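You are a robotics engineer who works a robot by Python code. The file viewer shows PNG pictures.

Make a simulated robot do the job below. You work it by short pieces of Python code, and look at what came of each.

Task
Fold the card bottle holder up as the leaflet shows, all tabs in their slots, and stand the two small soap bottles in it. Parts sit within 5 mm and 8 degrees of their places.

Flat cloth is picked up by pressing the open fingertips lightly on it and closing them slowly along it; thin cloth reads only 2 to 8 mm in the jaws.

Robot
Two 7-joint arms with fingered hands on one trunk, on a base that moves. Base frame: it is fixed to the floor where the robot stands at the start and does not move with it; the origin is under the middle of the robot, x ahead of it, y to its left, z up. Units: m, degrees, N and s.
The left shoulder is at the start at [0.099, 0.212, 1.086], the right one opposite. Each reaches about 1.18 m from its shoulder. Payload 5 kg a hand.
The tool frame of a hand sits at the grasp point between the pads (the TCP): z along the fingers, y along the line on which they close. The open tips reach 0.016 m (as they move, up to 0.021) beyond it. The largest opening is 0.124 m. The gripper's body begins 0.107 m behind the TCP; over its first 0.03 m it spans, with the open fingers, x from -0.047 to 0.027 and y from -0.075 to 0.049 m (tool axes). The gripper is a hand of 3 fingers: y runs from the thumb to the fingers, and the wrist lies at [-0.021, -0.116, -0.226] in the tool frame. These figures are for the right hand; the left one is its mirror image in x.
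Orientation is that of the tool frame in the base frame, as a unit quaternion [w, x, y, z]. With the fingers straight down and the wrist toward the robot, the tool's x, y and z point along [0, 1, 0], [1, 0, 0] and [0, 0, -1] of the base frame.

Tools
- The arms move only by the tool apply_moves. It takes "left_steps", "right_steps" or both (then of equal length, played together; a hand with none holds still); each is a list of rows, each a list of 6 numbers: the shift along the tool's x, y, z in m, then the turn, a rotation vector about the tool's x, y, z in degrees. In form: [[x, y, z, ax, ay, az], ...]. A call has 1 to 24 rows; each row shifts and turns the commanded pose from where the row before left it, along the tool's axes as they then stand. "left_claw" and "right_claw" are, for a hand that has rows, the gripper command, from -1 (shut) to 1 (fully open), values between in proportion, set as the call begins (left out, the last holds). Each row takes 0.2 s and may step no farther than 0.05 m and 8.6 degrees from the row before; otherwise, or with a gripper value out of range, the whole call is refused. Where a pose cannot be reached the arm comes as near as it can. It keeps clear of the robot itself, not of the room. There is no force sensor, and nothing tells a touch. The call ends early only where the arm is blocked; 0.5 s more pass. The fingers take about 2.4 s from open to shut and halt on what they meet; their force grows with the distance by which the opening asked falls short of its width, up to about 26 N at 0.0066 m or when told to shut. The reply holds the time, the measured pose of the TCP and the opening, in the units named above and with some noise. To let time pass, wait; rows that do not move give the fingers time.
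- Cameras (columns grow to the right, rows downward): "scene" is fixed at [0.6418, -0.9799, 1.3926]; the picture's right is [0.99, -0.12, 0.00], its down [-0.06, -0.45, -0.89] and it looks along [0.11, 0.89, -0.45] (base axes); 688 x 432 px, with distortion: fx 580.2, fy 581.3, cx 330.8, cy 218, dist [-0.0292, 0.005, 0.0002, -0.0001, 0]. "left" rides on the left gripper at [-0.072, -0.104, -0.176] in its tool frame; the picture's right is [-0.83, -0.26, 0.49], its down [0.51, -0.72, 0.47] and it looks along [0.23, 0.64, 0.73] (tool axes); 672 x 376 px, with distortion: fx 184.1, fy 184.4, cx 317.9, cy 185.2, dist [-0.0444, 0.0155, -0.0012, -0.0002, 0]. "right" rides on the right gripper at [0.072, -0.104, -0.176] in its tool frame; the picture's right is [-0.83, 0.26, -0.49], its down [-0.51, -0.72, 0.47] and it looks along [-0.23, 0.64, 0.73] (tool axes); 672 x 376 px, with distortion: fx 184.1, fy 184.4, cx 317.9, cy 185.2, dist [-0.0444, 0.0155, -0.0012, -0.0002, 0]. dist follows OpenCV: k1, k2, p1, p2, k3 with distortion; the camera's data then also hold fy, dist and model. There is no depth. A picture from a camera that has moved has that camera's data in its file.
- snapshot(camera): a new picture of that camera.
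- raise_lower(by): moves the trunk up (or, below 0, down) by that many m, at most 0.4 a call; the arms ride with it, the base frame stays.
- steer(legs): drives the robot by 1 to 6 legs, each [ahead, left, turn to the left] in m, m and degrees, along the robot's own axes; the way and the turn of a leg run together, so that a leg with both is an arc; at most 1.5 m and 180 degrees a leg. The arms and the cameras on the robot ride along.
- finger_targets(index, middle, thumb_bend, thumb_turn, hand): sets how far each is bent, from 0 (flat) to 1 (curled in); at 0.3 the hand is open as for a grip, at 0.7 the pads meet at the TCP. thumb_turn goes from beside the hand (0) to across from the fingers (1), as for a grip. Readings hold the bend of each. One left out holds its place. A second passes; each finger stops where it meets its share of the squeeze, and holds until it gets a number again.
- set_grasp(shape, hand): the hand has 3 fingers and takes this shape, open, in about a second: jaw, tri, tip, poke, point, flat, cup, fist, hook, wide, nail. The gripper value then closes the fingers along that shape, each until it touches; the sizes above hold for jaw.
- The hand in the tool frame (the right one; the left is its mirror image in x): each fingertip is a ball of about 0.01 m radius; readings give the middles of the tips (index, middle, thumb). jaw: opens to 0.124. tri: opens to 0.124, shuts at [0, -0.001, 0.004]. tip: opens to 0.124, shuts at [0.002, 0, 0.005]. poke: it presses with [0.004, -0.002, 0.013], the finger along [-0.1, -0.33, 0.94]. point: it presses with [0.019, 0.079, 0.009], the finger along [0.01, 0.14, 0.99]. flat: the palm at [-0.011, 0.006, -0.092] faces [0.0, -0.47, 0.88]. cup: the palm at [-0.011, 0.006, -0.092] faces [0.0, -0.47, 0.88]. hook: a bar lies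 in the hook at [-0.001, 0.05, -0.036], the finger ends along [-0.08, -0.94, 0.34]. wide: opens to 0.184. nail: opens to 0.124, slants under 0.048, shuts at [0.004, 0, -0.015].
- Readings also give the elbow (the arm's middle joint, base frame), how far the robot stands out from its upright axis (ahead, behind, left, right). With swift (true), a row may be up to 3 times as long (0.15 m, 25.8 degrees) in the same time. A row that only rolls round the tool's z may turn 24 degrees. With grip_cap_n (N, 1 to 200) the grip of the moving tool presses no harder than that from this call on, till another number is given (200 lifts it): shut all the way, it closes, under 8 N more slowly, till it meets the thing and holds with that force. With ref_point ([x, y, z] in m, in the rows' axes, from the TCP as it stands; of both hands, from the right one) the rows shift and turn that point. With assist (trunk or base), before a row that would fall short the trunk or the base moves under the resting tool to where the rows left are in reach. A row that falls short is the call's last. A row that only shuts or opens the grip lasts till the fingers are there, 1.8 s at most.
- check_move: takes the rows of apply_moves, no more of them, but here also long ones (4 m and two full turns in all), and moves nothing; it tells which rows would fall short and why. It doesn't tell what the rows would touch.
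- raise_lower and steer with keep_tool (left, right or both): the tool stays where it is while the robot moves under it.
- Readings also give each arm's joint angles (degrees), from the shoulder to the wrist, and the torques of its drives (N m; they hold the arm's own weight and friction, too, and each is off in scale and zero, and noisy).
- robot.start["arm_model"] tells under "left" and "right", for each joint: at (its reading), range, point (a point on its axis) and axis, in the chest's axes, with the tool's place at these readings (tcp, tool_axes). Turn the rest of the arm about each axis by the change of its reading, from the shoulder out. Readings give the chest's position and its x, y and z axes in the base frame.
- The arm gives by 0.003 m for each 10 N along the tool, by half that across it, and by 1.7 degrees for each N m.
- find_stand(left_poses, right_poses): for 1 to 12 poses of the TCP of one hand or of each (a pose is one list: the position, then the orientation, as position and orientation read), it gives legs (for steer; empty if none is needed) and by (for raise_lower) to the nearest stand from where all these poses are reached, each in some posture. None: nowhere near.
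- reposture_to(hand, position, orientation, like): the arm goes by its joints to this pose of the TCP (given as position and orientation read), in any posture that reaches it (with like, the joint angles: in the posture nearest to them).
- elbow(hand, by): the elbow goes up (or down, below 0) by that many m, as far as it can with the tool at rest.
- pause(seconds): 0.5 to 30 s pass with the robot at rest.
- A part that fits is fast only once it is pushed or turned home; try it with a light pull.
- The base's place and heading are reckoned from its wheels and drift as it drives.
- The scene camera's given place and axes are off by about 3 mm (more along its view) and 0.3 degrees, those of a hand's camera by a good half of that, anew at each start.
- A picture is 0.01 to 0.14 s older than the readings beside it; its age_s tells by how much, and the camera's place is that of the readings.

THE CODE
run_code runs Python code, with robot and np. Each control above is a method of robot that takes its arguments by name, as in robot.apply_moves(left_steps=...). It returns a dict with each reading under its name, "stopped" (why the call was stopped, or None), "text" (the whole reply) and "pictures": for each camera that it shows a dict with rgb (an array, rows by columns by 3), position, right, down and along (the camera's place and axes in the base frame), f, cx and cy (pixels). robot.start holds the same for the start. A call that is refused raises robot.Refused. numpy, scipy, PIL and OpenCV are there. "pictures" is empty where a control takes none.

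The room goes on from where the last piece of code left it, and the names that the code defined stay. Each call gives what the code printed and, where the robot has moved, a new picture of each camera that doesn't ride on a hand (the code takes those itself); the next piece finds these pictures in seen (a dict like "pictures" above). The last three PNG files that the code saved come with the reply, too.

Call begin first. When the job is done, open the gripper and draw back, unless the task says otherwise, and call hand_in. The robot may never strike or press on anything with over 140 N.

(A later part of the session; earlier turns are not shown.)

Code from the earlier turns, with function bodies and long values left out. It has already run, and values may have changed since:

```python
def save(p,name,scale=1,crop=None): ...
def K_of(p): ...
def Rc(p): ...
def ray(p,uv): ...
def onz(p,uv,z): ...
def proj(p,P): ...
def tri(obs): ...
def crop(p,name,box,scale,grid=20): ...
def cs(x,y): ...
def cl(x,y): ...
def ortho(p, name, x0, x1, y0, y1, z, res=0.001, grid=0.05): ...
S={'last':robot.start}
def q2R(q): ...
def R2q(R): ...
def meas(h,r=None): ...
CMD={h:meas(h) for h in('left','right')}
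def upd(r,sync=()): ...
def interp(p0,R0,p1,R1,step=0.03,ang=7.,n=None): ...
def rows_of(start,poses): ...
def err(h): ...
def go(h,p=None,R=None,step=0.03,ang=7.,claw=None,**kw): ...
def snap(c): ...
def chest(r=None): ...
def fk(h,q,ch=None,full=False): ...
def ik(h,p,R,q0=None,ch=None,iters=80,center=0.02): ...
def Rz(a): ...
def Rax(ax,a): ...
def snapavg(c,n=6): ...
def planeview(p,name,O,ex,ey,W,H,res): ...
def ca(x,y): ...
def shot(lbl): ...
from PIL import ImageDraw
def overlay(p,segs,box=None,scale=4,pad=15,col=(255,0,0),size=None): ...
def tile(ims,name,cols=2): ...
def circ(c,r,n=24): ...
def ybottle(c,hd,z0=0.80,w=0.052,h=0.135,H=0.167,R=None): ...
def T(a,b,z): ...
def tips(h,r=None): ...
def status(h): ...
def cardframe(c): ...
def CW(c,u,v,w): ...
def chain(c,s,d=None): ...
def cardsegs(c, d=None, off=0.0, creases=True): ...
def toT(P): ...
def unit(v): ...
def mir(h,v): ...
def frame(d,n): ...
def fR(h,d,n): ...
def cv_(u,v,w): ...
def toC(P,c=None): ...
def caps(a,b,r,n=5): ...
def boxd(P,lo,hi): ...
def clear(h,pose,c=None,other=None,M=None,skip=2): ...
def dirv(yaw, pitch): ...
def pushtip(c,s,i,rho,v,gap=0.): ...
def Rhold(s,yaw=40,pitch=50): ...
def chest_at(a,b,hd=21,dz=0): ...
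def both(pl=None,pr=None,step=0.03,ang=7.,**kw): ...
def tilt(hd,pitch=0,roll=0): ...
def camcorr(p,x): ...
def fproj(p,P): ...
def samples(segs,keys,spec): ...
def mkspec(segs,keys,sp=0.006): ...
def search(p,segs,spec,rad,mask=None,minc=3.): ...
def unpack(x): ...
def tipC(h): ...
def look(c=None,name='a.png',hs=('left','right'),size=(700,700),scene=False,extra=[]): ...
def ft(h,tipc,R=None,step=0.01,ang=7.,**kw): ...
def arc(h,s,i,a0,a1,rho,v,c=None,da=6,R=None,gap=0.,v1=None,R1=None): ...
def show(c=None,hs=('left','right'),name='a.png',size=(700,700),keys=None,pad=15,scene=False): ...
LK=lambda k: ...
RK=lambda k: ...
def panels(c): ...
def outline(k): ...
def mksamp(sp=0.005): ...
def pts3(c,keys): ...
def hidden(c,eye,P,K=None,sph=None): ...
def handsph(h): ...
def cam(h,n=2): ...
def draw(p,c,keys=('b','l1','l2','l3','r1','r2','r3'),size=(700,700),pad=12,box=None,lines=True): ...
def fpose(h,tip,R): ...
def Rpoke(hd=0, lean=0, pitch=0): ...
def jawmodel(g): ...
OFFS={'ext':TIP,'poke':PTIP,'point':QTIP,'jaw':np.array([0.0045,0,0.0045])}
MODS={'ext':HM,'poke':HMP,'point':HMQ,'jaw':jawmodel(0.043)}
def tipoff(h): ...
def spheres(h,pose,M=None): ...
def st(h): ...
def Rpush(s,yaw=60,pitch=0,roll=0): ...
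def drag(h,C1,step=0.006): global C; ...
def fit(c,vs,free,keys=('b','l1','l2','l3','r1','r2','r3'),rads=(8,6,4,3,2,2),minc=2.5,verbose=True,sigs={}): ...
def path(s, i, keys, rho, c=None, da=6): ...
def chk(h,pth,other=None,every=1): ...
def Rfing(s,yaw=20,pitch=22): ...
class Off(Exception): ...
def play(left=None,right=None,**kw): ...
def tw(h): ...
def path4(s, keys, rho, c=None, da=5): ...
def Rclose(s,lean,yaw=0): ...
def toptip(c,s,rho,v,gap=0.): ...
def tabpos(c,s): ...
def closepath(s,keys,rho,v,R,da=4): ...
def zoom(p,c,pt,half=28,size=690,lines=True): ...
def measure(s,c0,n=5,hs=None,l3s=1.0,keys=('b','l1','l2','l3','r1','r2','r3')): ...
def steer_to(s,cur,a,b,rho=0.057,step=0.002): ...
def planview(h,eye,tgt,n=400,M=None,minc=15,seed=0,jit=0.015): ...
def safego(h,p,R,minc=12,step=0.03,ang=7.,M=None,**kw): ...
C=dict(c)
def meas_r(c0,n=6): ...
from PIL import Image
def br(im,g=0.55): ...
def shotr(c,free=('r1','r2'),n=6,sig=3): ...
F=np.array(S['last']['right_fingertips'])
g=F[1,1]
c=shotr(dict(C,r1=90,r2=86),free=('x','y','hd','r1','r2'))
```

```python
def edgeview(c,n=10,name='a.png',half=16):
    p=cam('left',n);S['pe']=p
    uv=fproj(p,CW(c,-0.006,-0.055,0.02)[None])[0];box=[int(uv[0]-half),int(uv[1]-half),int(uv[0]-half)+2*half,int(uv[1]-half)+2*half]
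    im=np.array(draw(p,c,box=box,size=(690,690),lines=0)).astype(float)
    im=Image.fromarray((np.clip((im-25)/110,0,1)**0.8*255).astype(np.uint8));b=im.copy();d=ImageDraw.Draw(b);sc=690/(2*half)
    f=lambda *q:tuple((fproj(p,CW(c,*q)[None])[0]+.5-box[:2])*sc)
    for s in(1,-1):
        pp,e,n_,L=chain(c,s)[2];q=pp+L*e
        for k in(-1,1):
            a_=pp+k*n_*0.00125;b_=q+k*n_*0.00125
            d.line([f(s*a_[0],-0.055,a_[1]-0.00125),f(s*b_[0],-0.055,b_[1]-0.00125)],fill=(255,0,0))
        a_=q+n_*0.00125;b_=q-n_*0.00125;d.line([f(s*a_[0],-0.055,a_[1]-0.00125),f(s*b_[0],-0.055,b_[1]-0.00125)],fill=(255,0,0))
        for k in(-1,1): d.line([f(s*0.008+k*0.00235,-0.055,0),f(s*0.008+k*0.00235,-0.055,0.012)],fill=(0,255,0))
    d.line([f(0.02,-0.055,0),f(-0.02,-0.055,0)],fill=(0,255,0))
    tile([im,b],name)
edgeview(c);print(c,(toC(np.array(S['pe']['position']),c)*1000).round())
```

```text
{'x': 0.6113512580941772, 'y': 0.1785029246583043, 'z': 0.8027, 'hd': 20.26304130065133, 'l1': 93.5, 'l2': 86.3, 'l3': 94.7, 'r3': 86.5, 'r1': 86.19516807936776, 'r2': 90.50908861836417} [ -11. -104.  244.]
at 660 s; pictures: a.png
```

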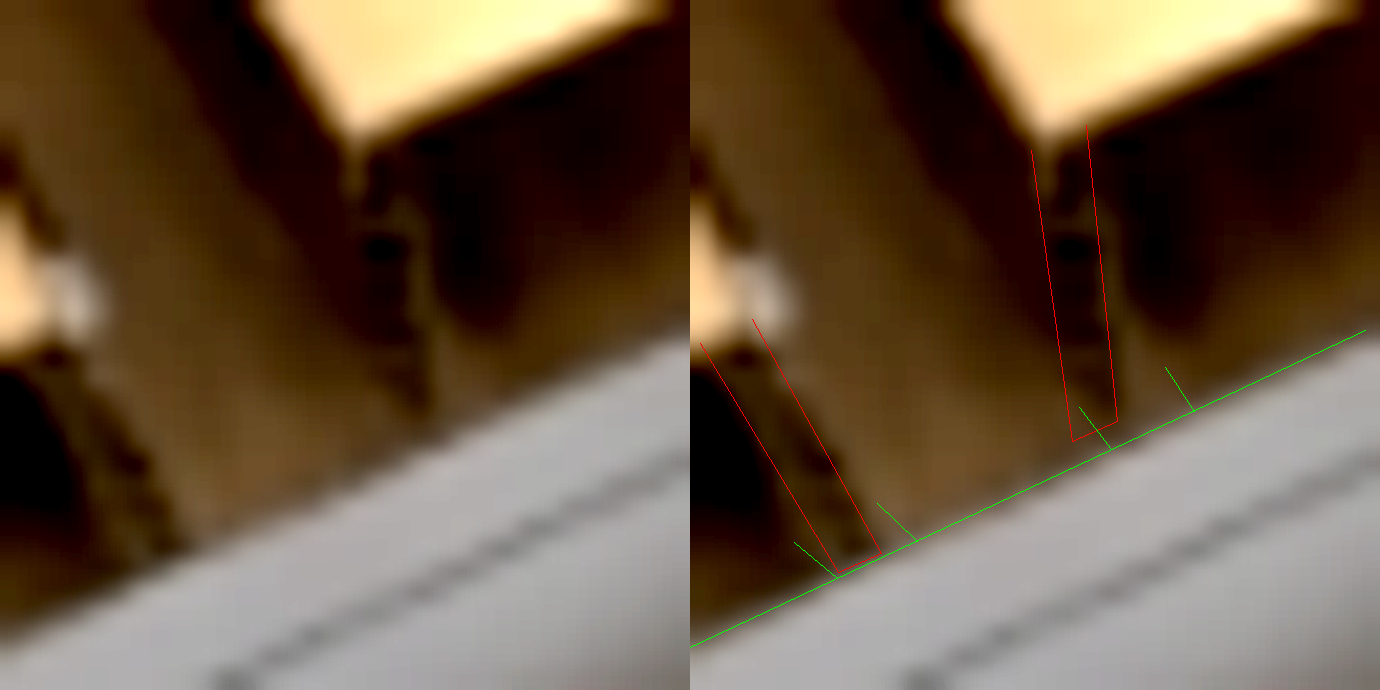

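```python
C.update({k:c[k] for k in('x','y','hd','r1','r2')})
print(toC(CMD['right'][0]+CMD['right'][1]@tipoff('right'))*1000)
go('right',CMD['right'][0]+[0,0,-0.0025],step=0.001);st('right');print((toC(tips('right'))*1000).round(1))
c=shotr(dict(C,r1=86,r2=92.5),free=('x','y','hd','r1','r2'));edgeview(c,name='b.png')
```

```text
[-13.8303   3.5179  70.    ]
right ref [-14.5   4.6  66.7] cmd [-13.8   3.5  67.5] rot 0.2 tips [[-13.5, -8.4, 66.4]] tq [45.13, 4.12, 11.63, 8.59, 0.81, 0.85, 0.36]
[[-13.5  -8.4  66.4]
 [-14.8  16.   67.5]
 [-68.5   1.7  52.4]]
fit {'x': 0.6113, 'y': 0.1782, 'hd': '20.2±0.1', 'r1': '84.7±0.5', 'r2': '93.5±0.6'} n 206 med px 0.20 inl 0.91
tab [7.9 0.3]
at 661 s; pictures: scene, a.png, b.png
```

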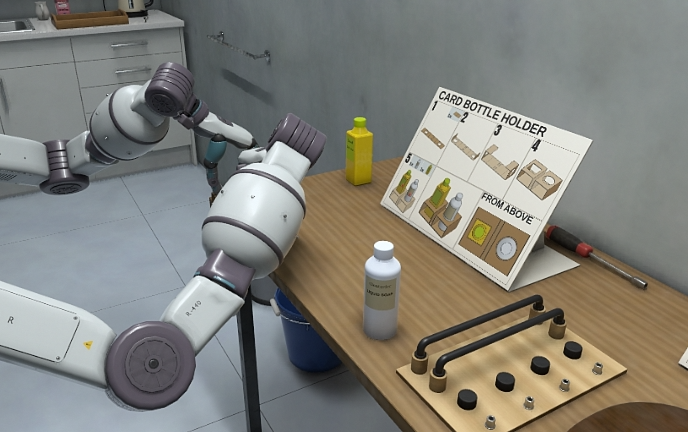

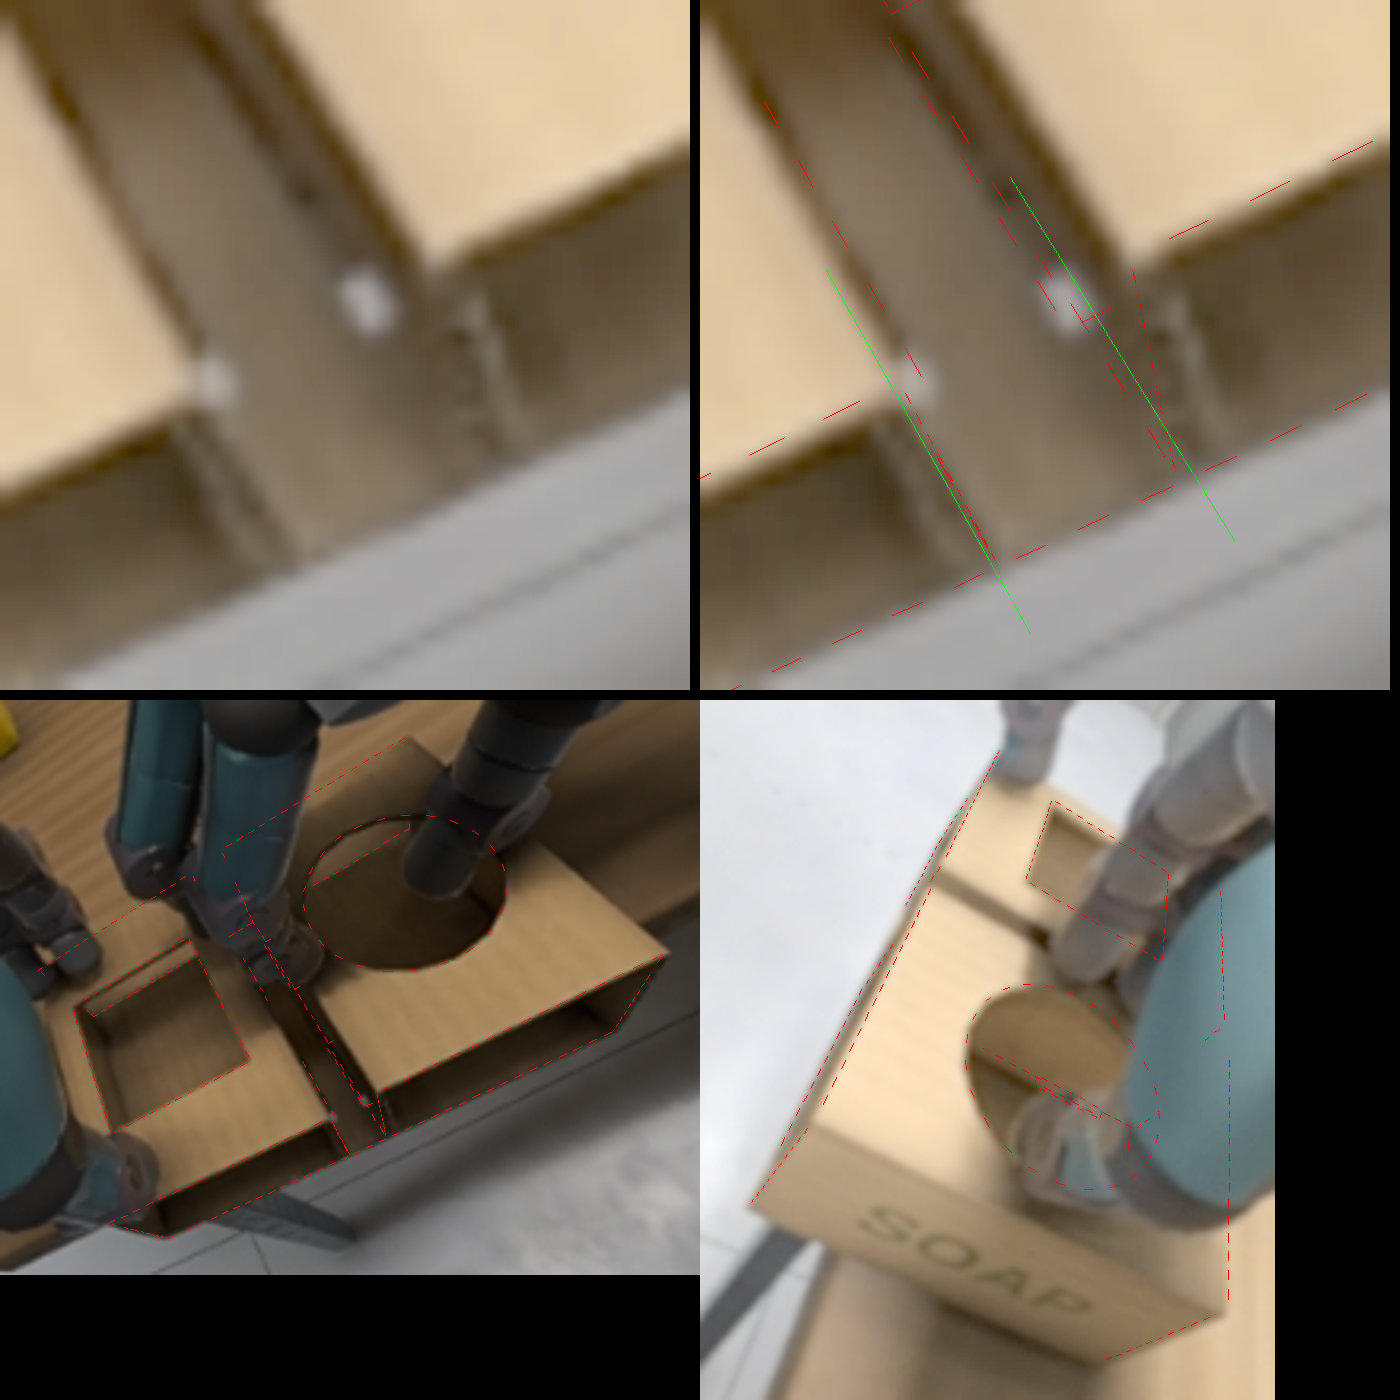

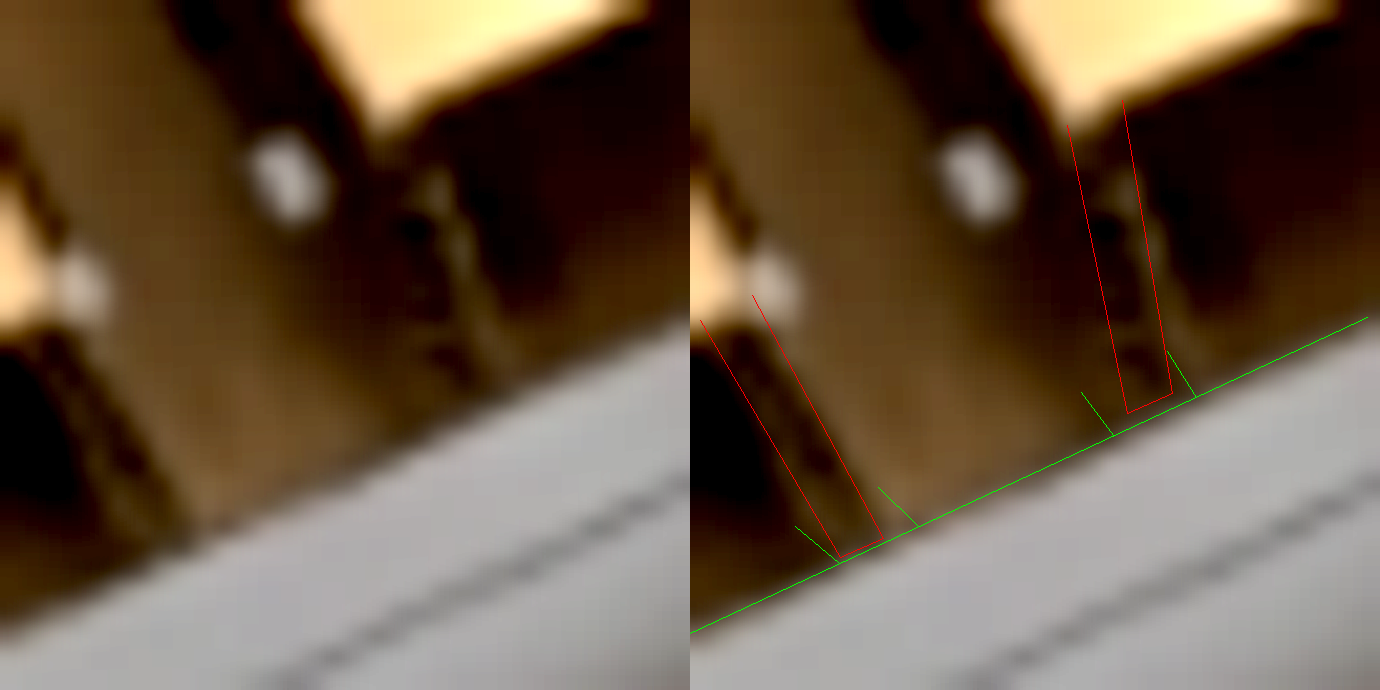

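```python
C.update({k:c[k] for k in('x','y','hd','r1','r2')})
go('right',CMD['right'][0]+cv_(0.002,0,-0.0005),step=0.0007);st('right');print((toC(tips('right'))*1000).round(1))
c=shotr(dict(C,r1=86,r2=92.5,r3=87.7),free=('x','y','hd','r1','r2'));edgeview(c,name='b.png')
```

```text
right ref [-13.1   4.3  68.1] cmd [-11.5   3.7  67. ] rot 0.1 tips [[-12.2, -8.7, 67.8]] tq [43.71, 3.01, 11.8, 8.46, 0.63, 1.19, 0.29]
[[-12.2  -8.7  67.8]
 [-12.9  16.8  67.5]
 [-67.1   1.4  53.9]]
fit {'x': 0.6107, 'y': 0.1774, 'hd': '20.2±0.1', 'r1': '84.6±0.5', 'r2': '93.3±0.7'} n 198 med px 0.18 inl 0.92
tab [8.9 0.6]
at 662 s; pictures: scene, a.png, b.png
```

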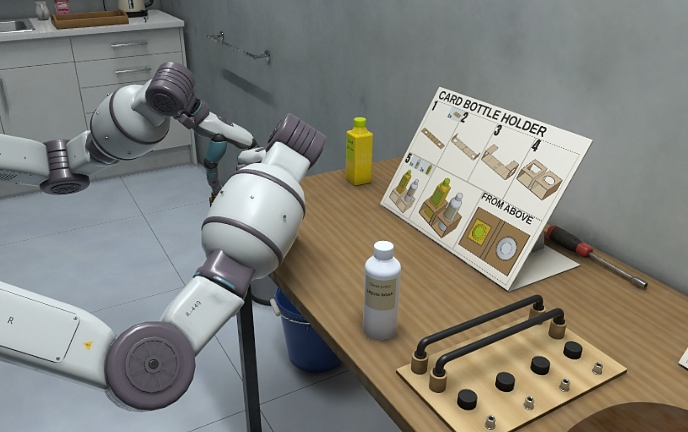

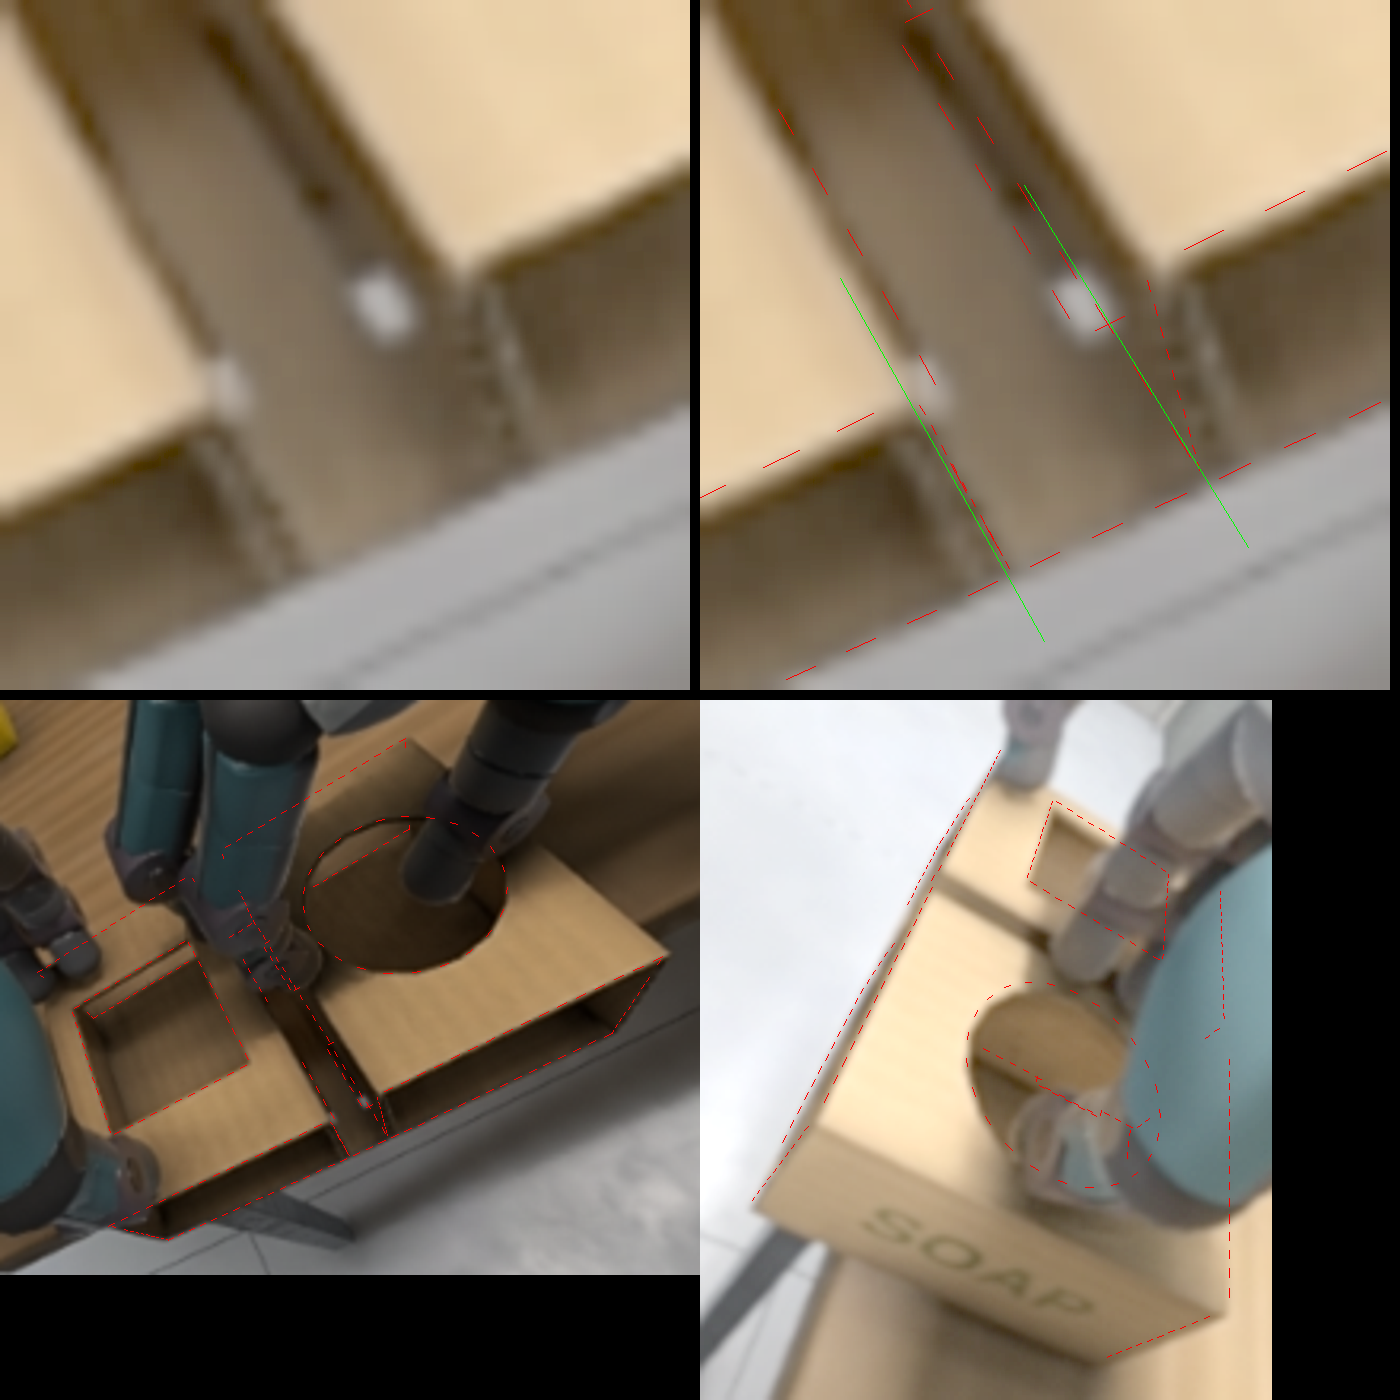

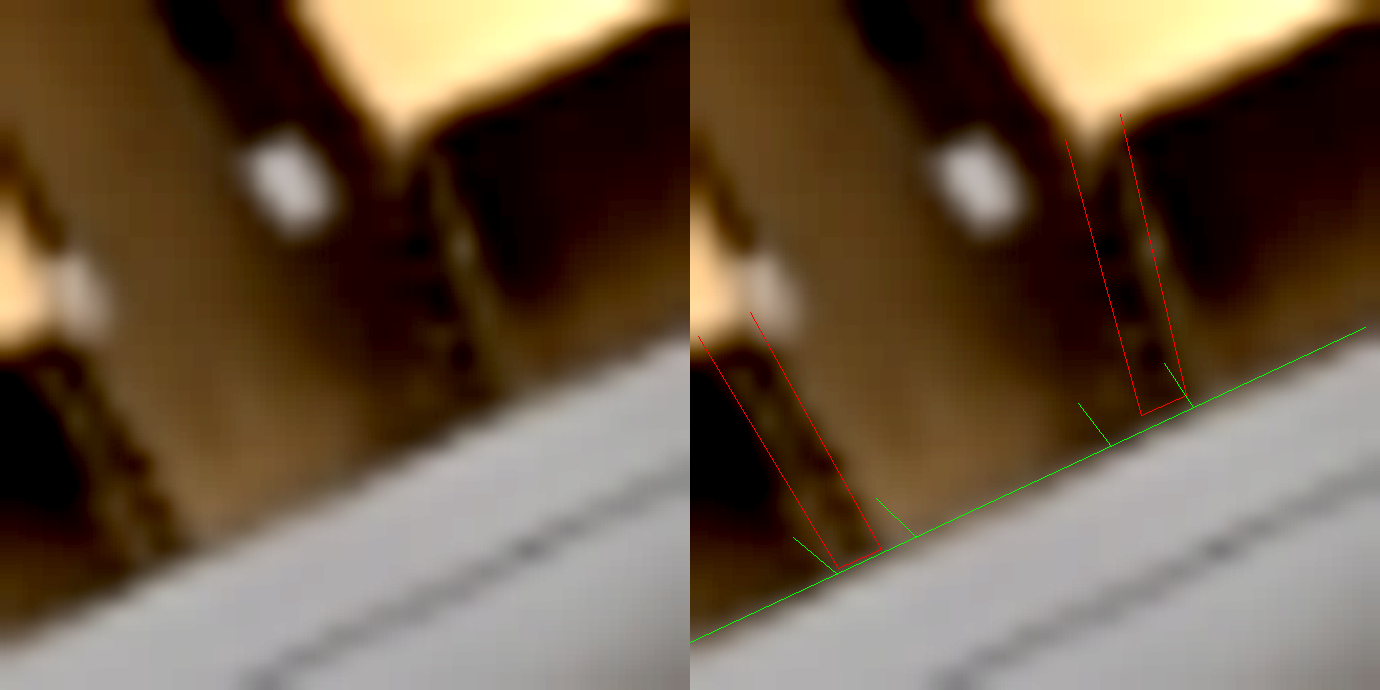

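```python
go('right',CMD['right'][0]+cv_(0.0025,0,0.0),step=0.0008);st('right');print((toC(tips('right'))*1000).round(1))
c=shotr(dict(C,r1=86,r2=92.5,r3=88.3),free=('x','y','hd','r1','r2'));edgeview(c,name='b.png')
```

```text
right ref [-9.9  4.3 67.2] cmd [-9.   3.7 67. ] rot 0.2 tips [[-9.0, -8.7, 66.8]] tq [45.01, 3.82, 11.92, 8.13, 1.01, 1.27, 0.42]
[[ -9.   -8.7  66.8]
 [ -8.8  16.5  67.6]
 [-64.    1.4  53. ]]
fit {'x': 0.6107, 'y': 0.1774, 'hd': '20.1±0.1', 'r1': '84.6±0.5', 'r2': '95.1±0.6'} n 215 med px 0.21 inl 0.84
tab [11.2 -2. ]
at 663 s; pictures: scene, a.png, b.png
```

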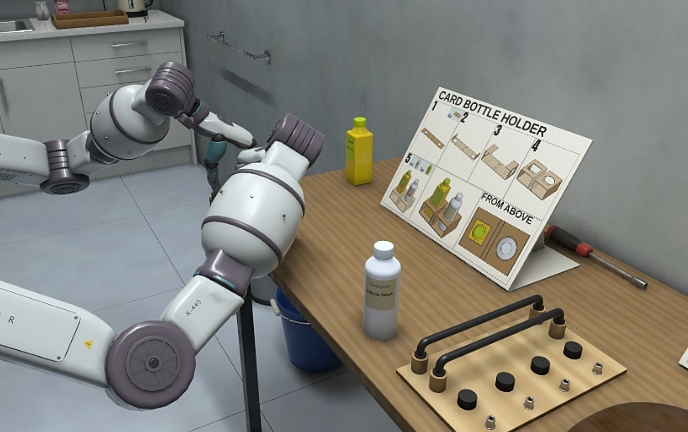

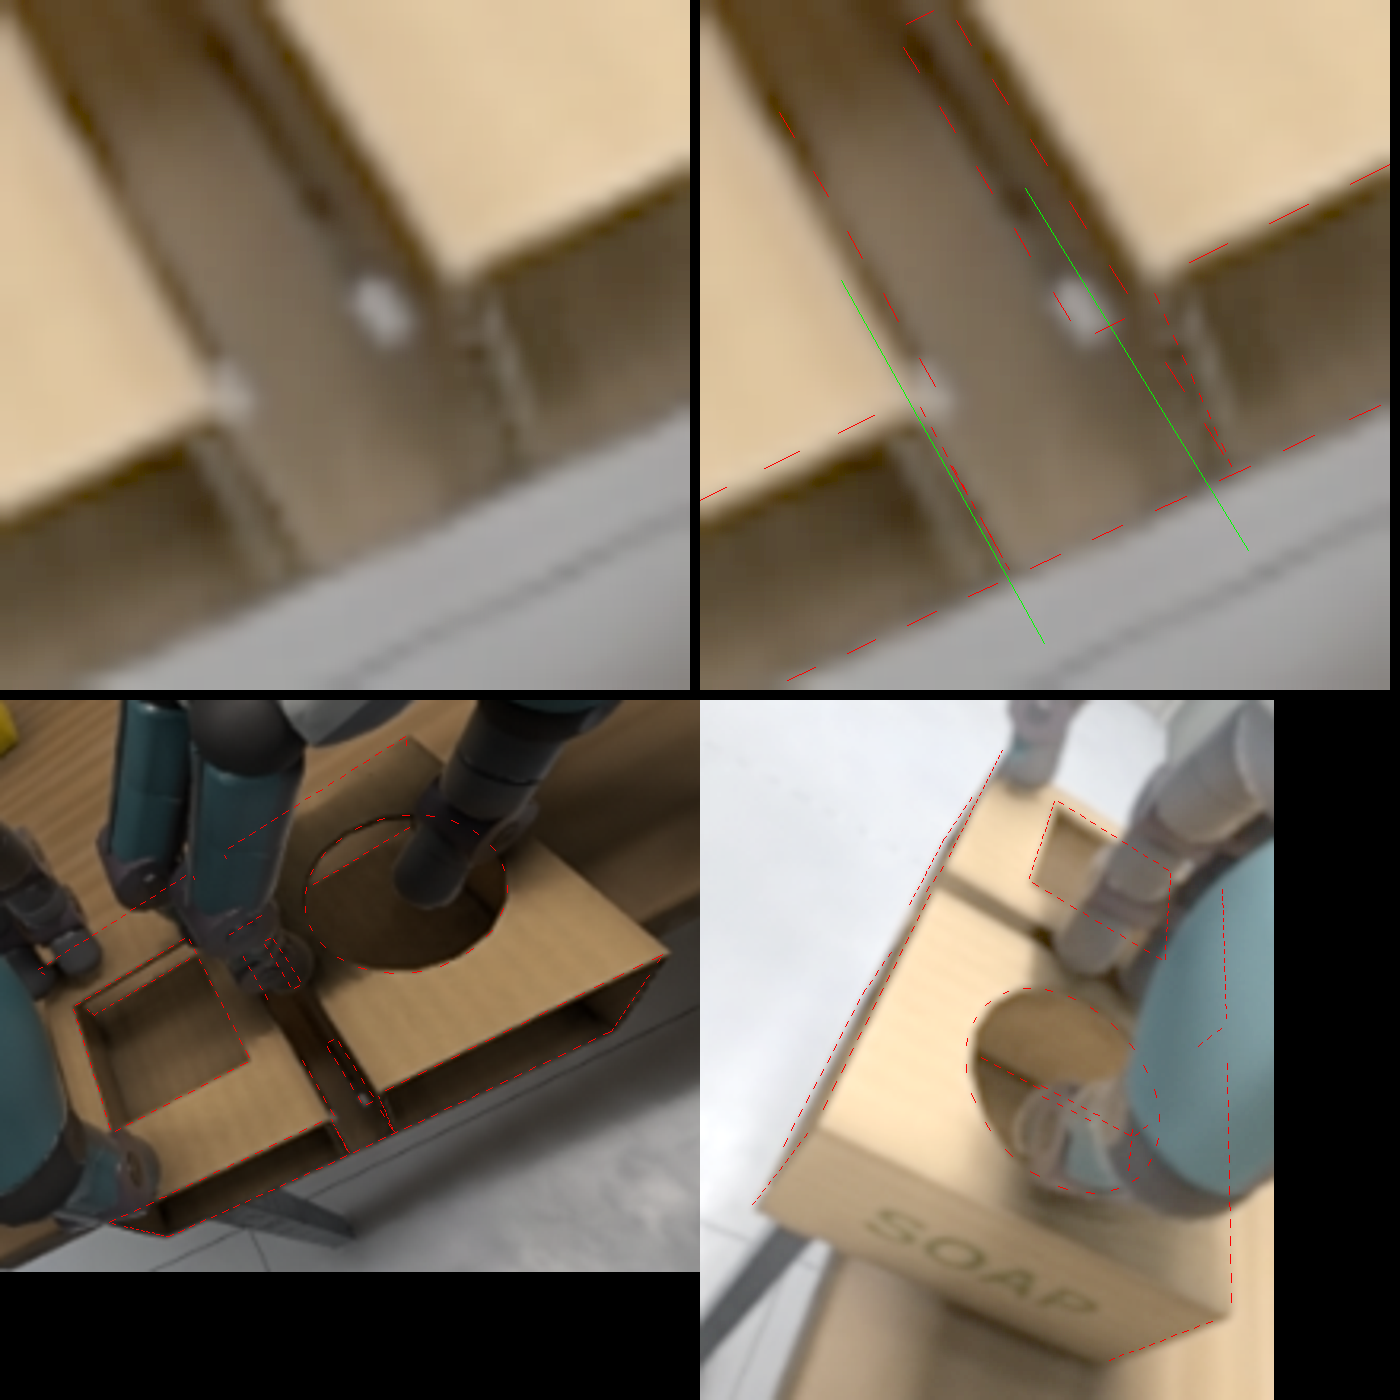

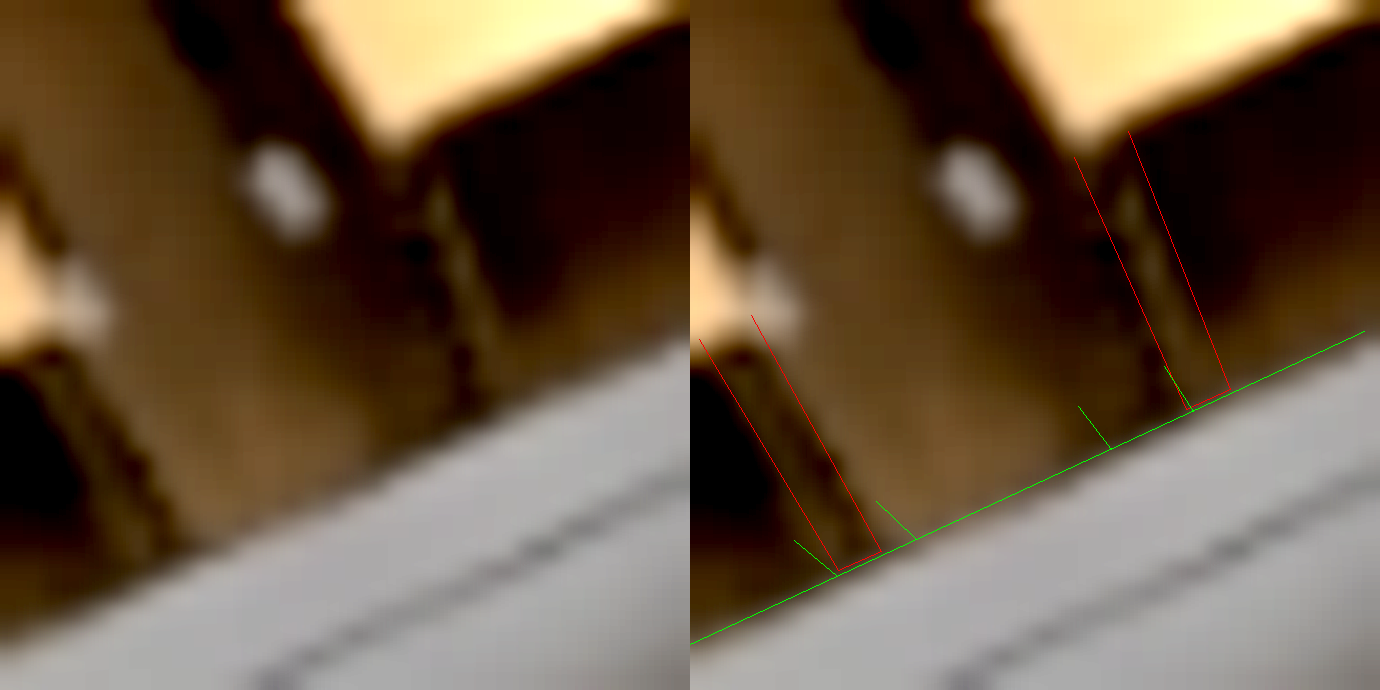

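```python
go('right',CMD['right'][0]+cv_(0.0,0,0.009),step=0.003);st('right');print((toC(tips('right'))*1000).round(1))
c=shotr(dict(C,r1=85,r2=90,r3=87.5),free=('x','y','hd','r1','r2'));edgeview(c,name='b.png')
```

```text
right ref [-10.7   4.   75.1] cmd [-9.   3.7 76. ] rot 0.2 tips [[-9.7, -9.0, 74.7]] tq [44.38, 2.39, 12.8, 8.08, 0.94, 1.35, 0.23]
[[ -9.7  -9.   74.7]
 [ -9.6  16.2  75.5]
 [-64.7   1.2  60.9]]
fit {'x': 0.6109, 'y': 0.1779, 'hd': '20.1±0.1', 'r1': '84.3±0.5', 'r2': '87.7±0.7'} n 200 med px 0.23 inl 0.90
tab [4.  9.5]
at 664 s; pictures: scene, a.png, b.png
```

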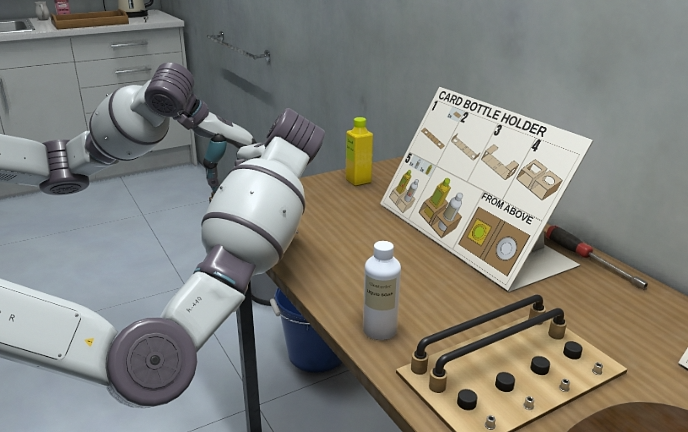

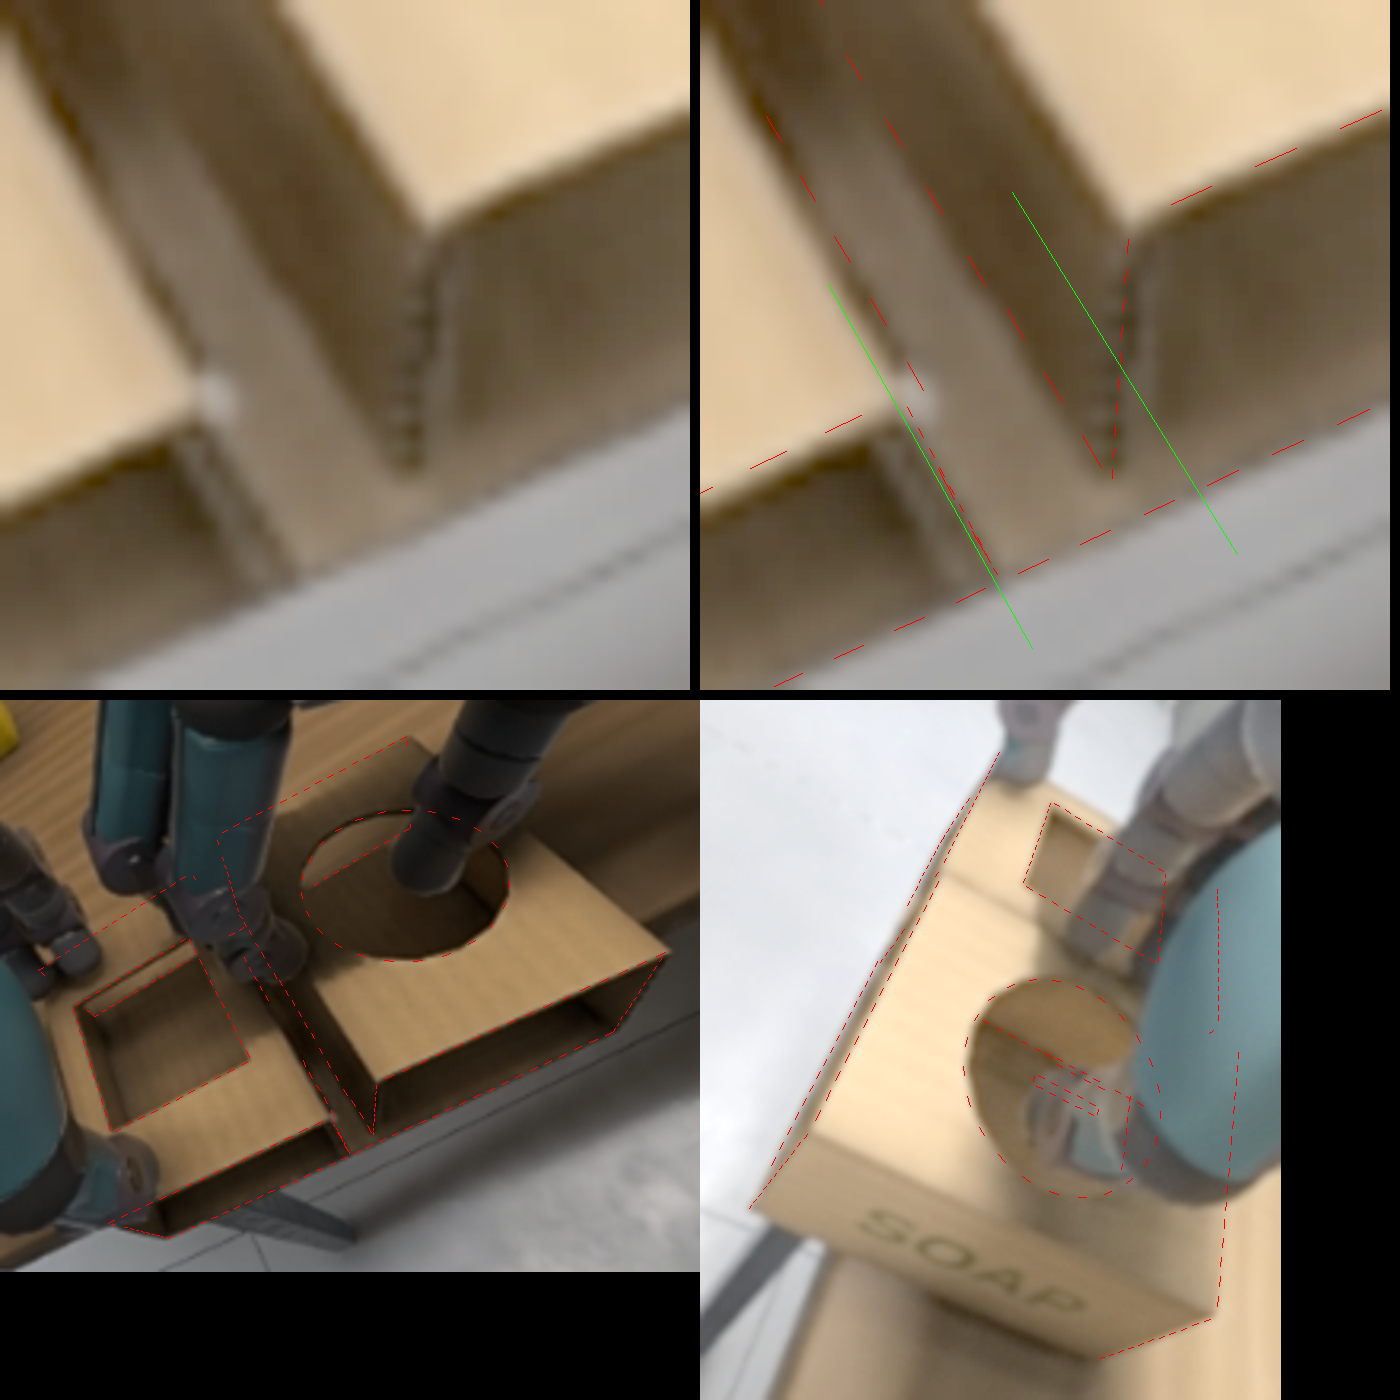

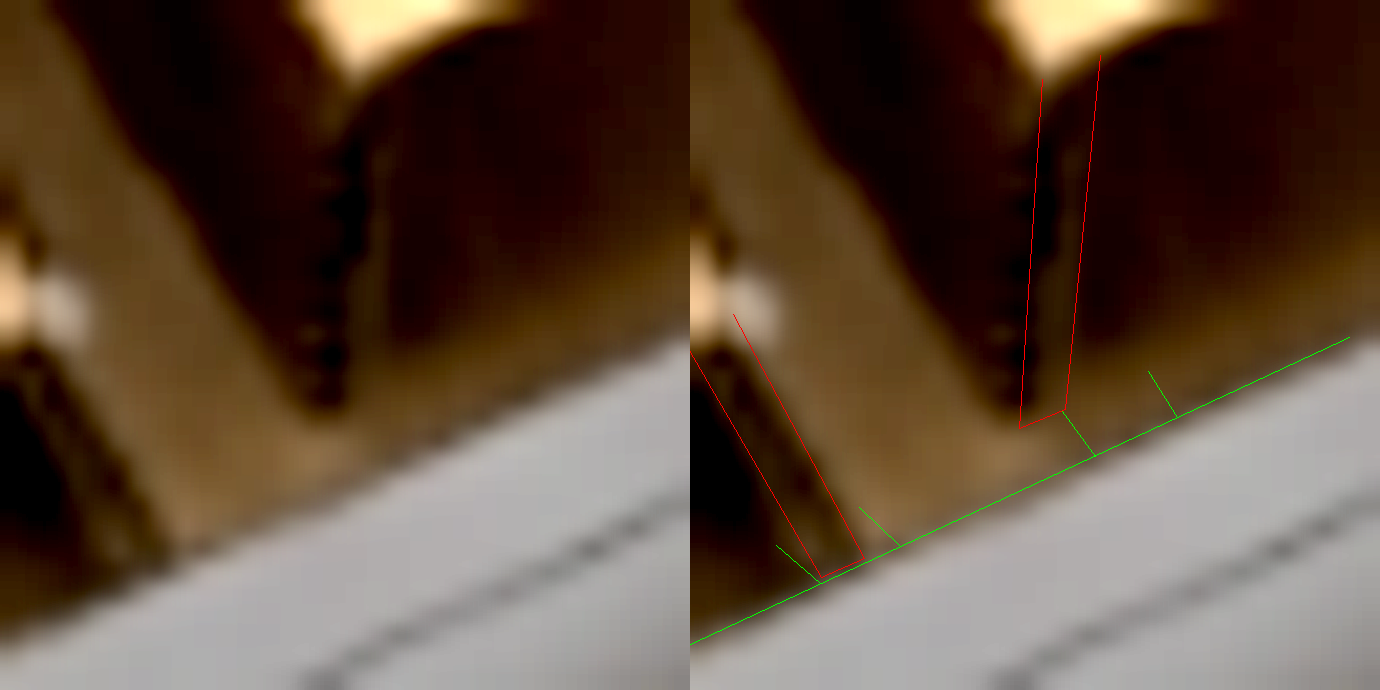

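```python
C.update({k:c[k] for k in('x','y','hd','r1','r2')});C['r3']=87
ft('right',(-0.010,0.004,0.095),step=0.008)
ft('right',(-0.030,0.004,0.125),R=Rclose(-1,14),step=0.012)
go('right',claw=0.12);upd(robot.pause(seconds=1.0))
F=np.array(S['last']['right_fingertips']);print(F)
g=F[1,1]
OFFS['mid2']=(F[0]+F[1])/2;MODS['mid2']=jawmodel(g)
ft('right',(-0.022,0.004,0.105),step=0.01)
st('right');print((toC(tips('right'))*1000).round(1))
c=shotr(dict(C,r2=84),free=('x','y','hd','r1','r2'))
```

```text
[[ 0.0084  0.0444  0.0049]
 [-0.0154  0.0437  0.0051]
 [ 0.0003 -0.0451  0.0037]]
right ref [-22.2   3.3 105.8] cmd [-22.   4. 105.] rot 0.4 tips [[-21.9, -8.6, 106.1]] tq [47.16, 2.66, 11.66, 8.11, 1.06, 1.11, 0.48]
[[ -21.9   -8.6  106.1]
 [ -22.5   15.2  105.6]
 [-109.    -0.2   85.5]]
fit {'x': 0.6101, 'y': 0.1777, 'hd': '20.0±0.1', 'r1': '83.9±0.4', 'r2': '76.0±0.6'} n 223 med px 0.21 inl 0.92
tab [-3.2 29.4]
at 670 s; pictures: scene, a.png
```

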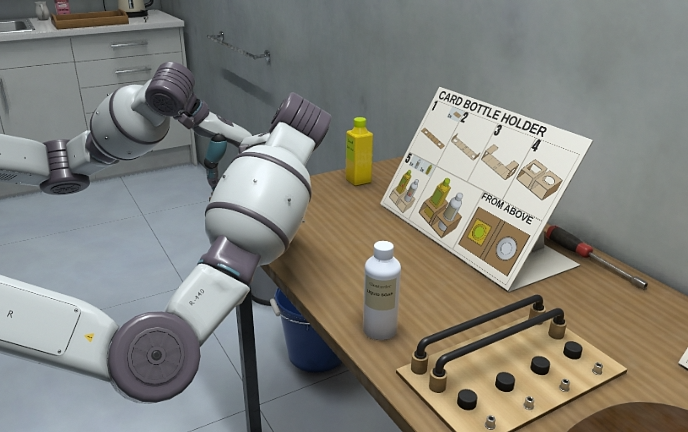

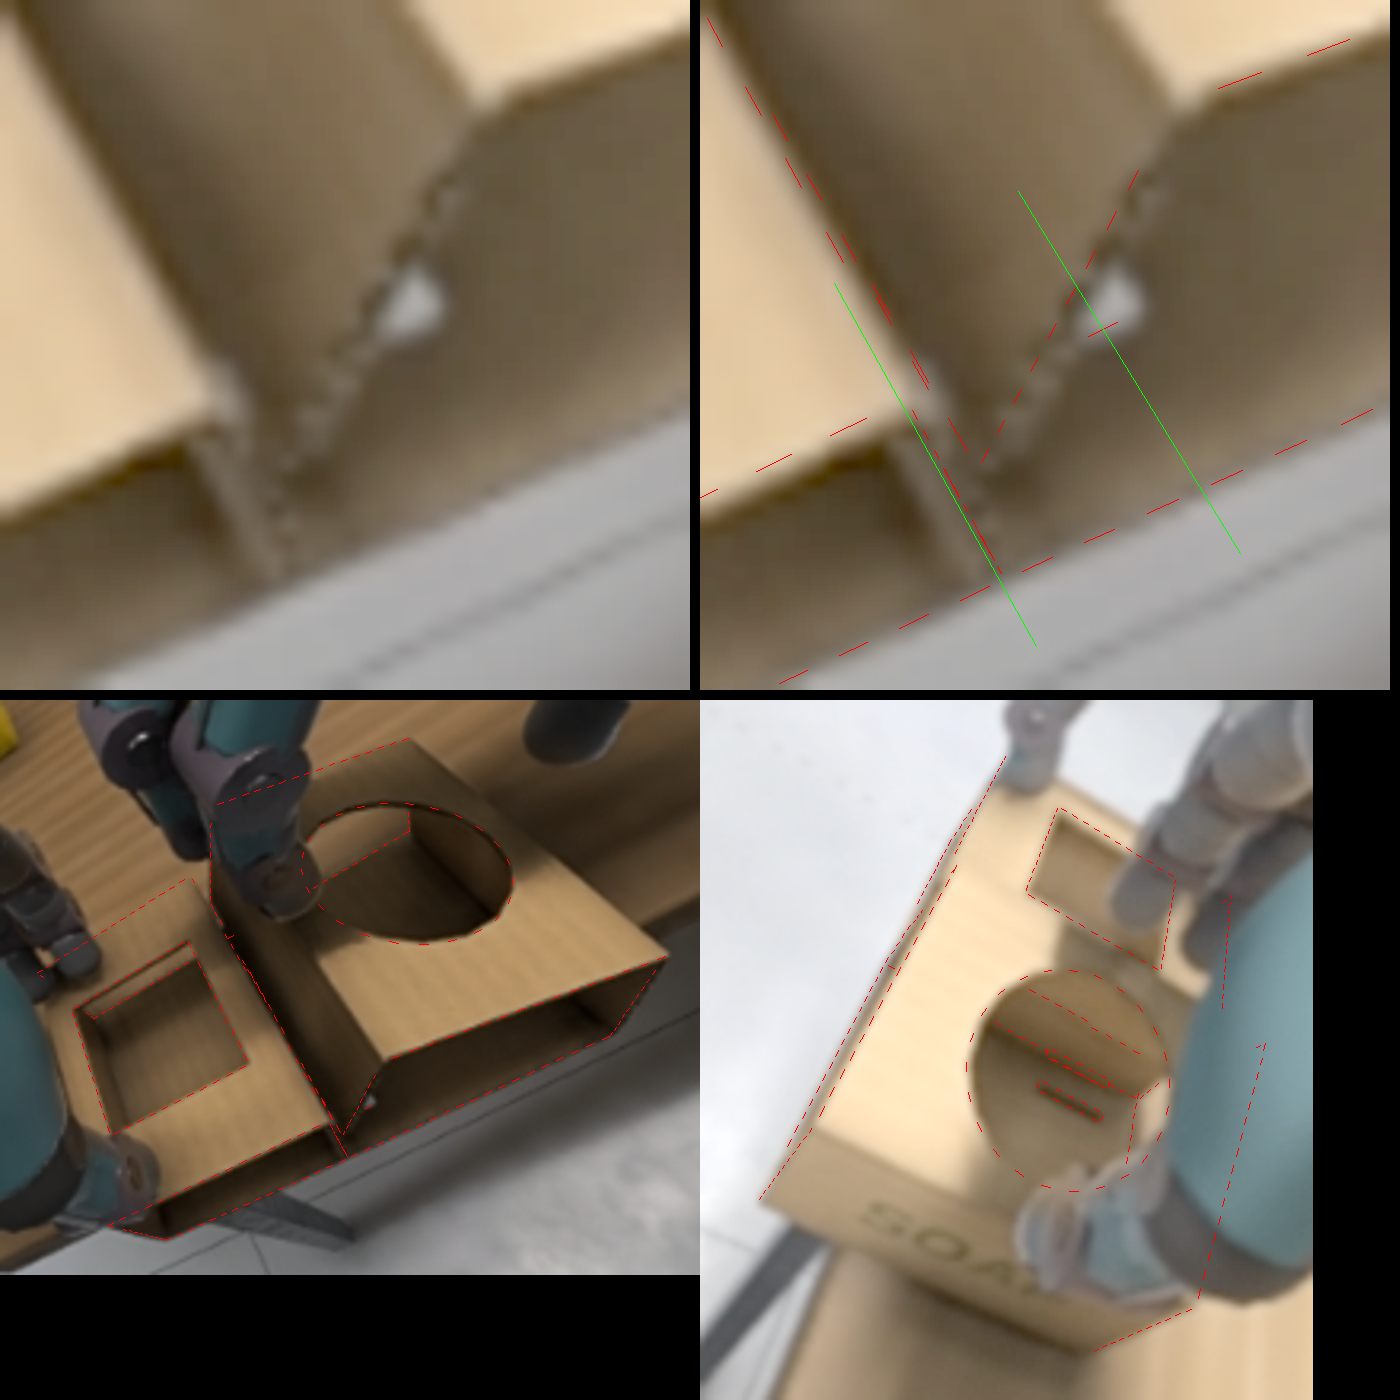

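```python
C.update({k:c[k] for k in('x','y','hd','r1','r2')})
ft('right',(-0.022,0.004,0.080),step=0.006)
ft('right',(-0.021,0.004,0.070),step=0.003);st('right');print((toC(tips('right'))*1000).round(1))
c=shotr(dict(C,r1=85,r2=91.5),free=('x','y','hd','r1','r2'));edgeview(c,name='b.png')
```

```text
right ref [-21.7   4.1  70.4] cmd [-21.   4.  70.] rot 0.3 tips [[-21.4, -7.8, 70.6]] tq [44.15, 2.4, 12.2, 9.43, 1.0, 1.23, 0.36]
[[ -21.4   -7.8   70.6]
 [ -20.5   15.5   70. ]
 [-108.4    0.3   49.7]]
fit {'x': 0.6113, 'y': 0.1778, 'hd': '20.0±0.1', 'r1': '84.1±0.5', 'r2': '92.0±0.6'} n 209 med px 0.18 inl 0.89
tab [7.1 3.3]
at 673 s; pictures: scene, a.png, b.png
```

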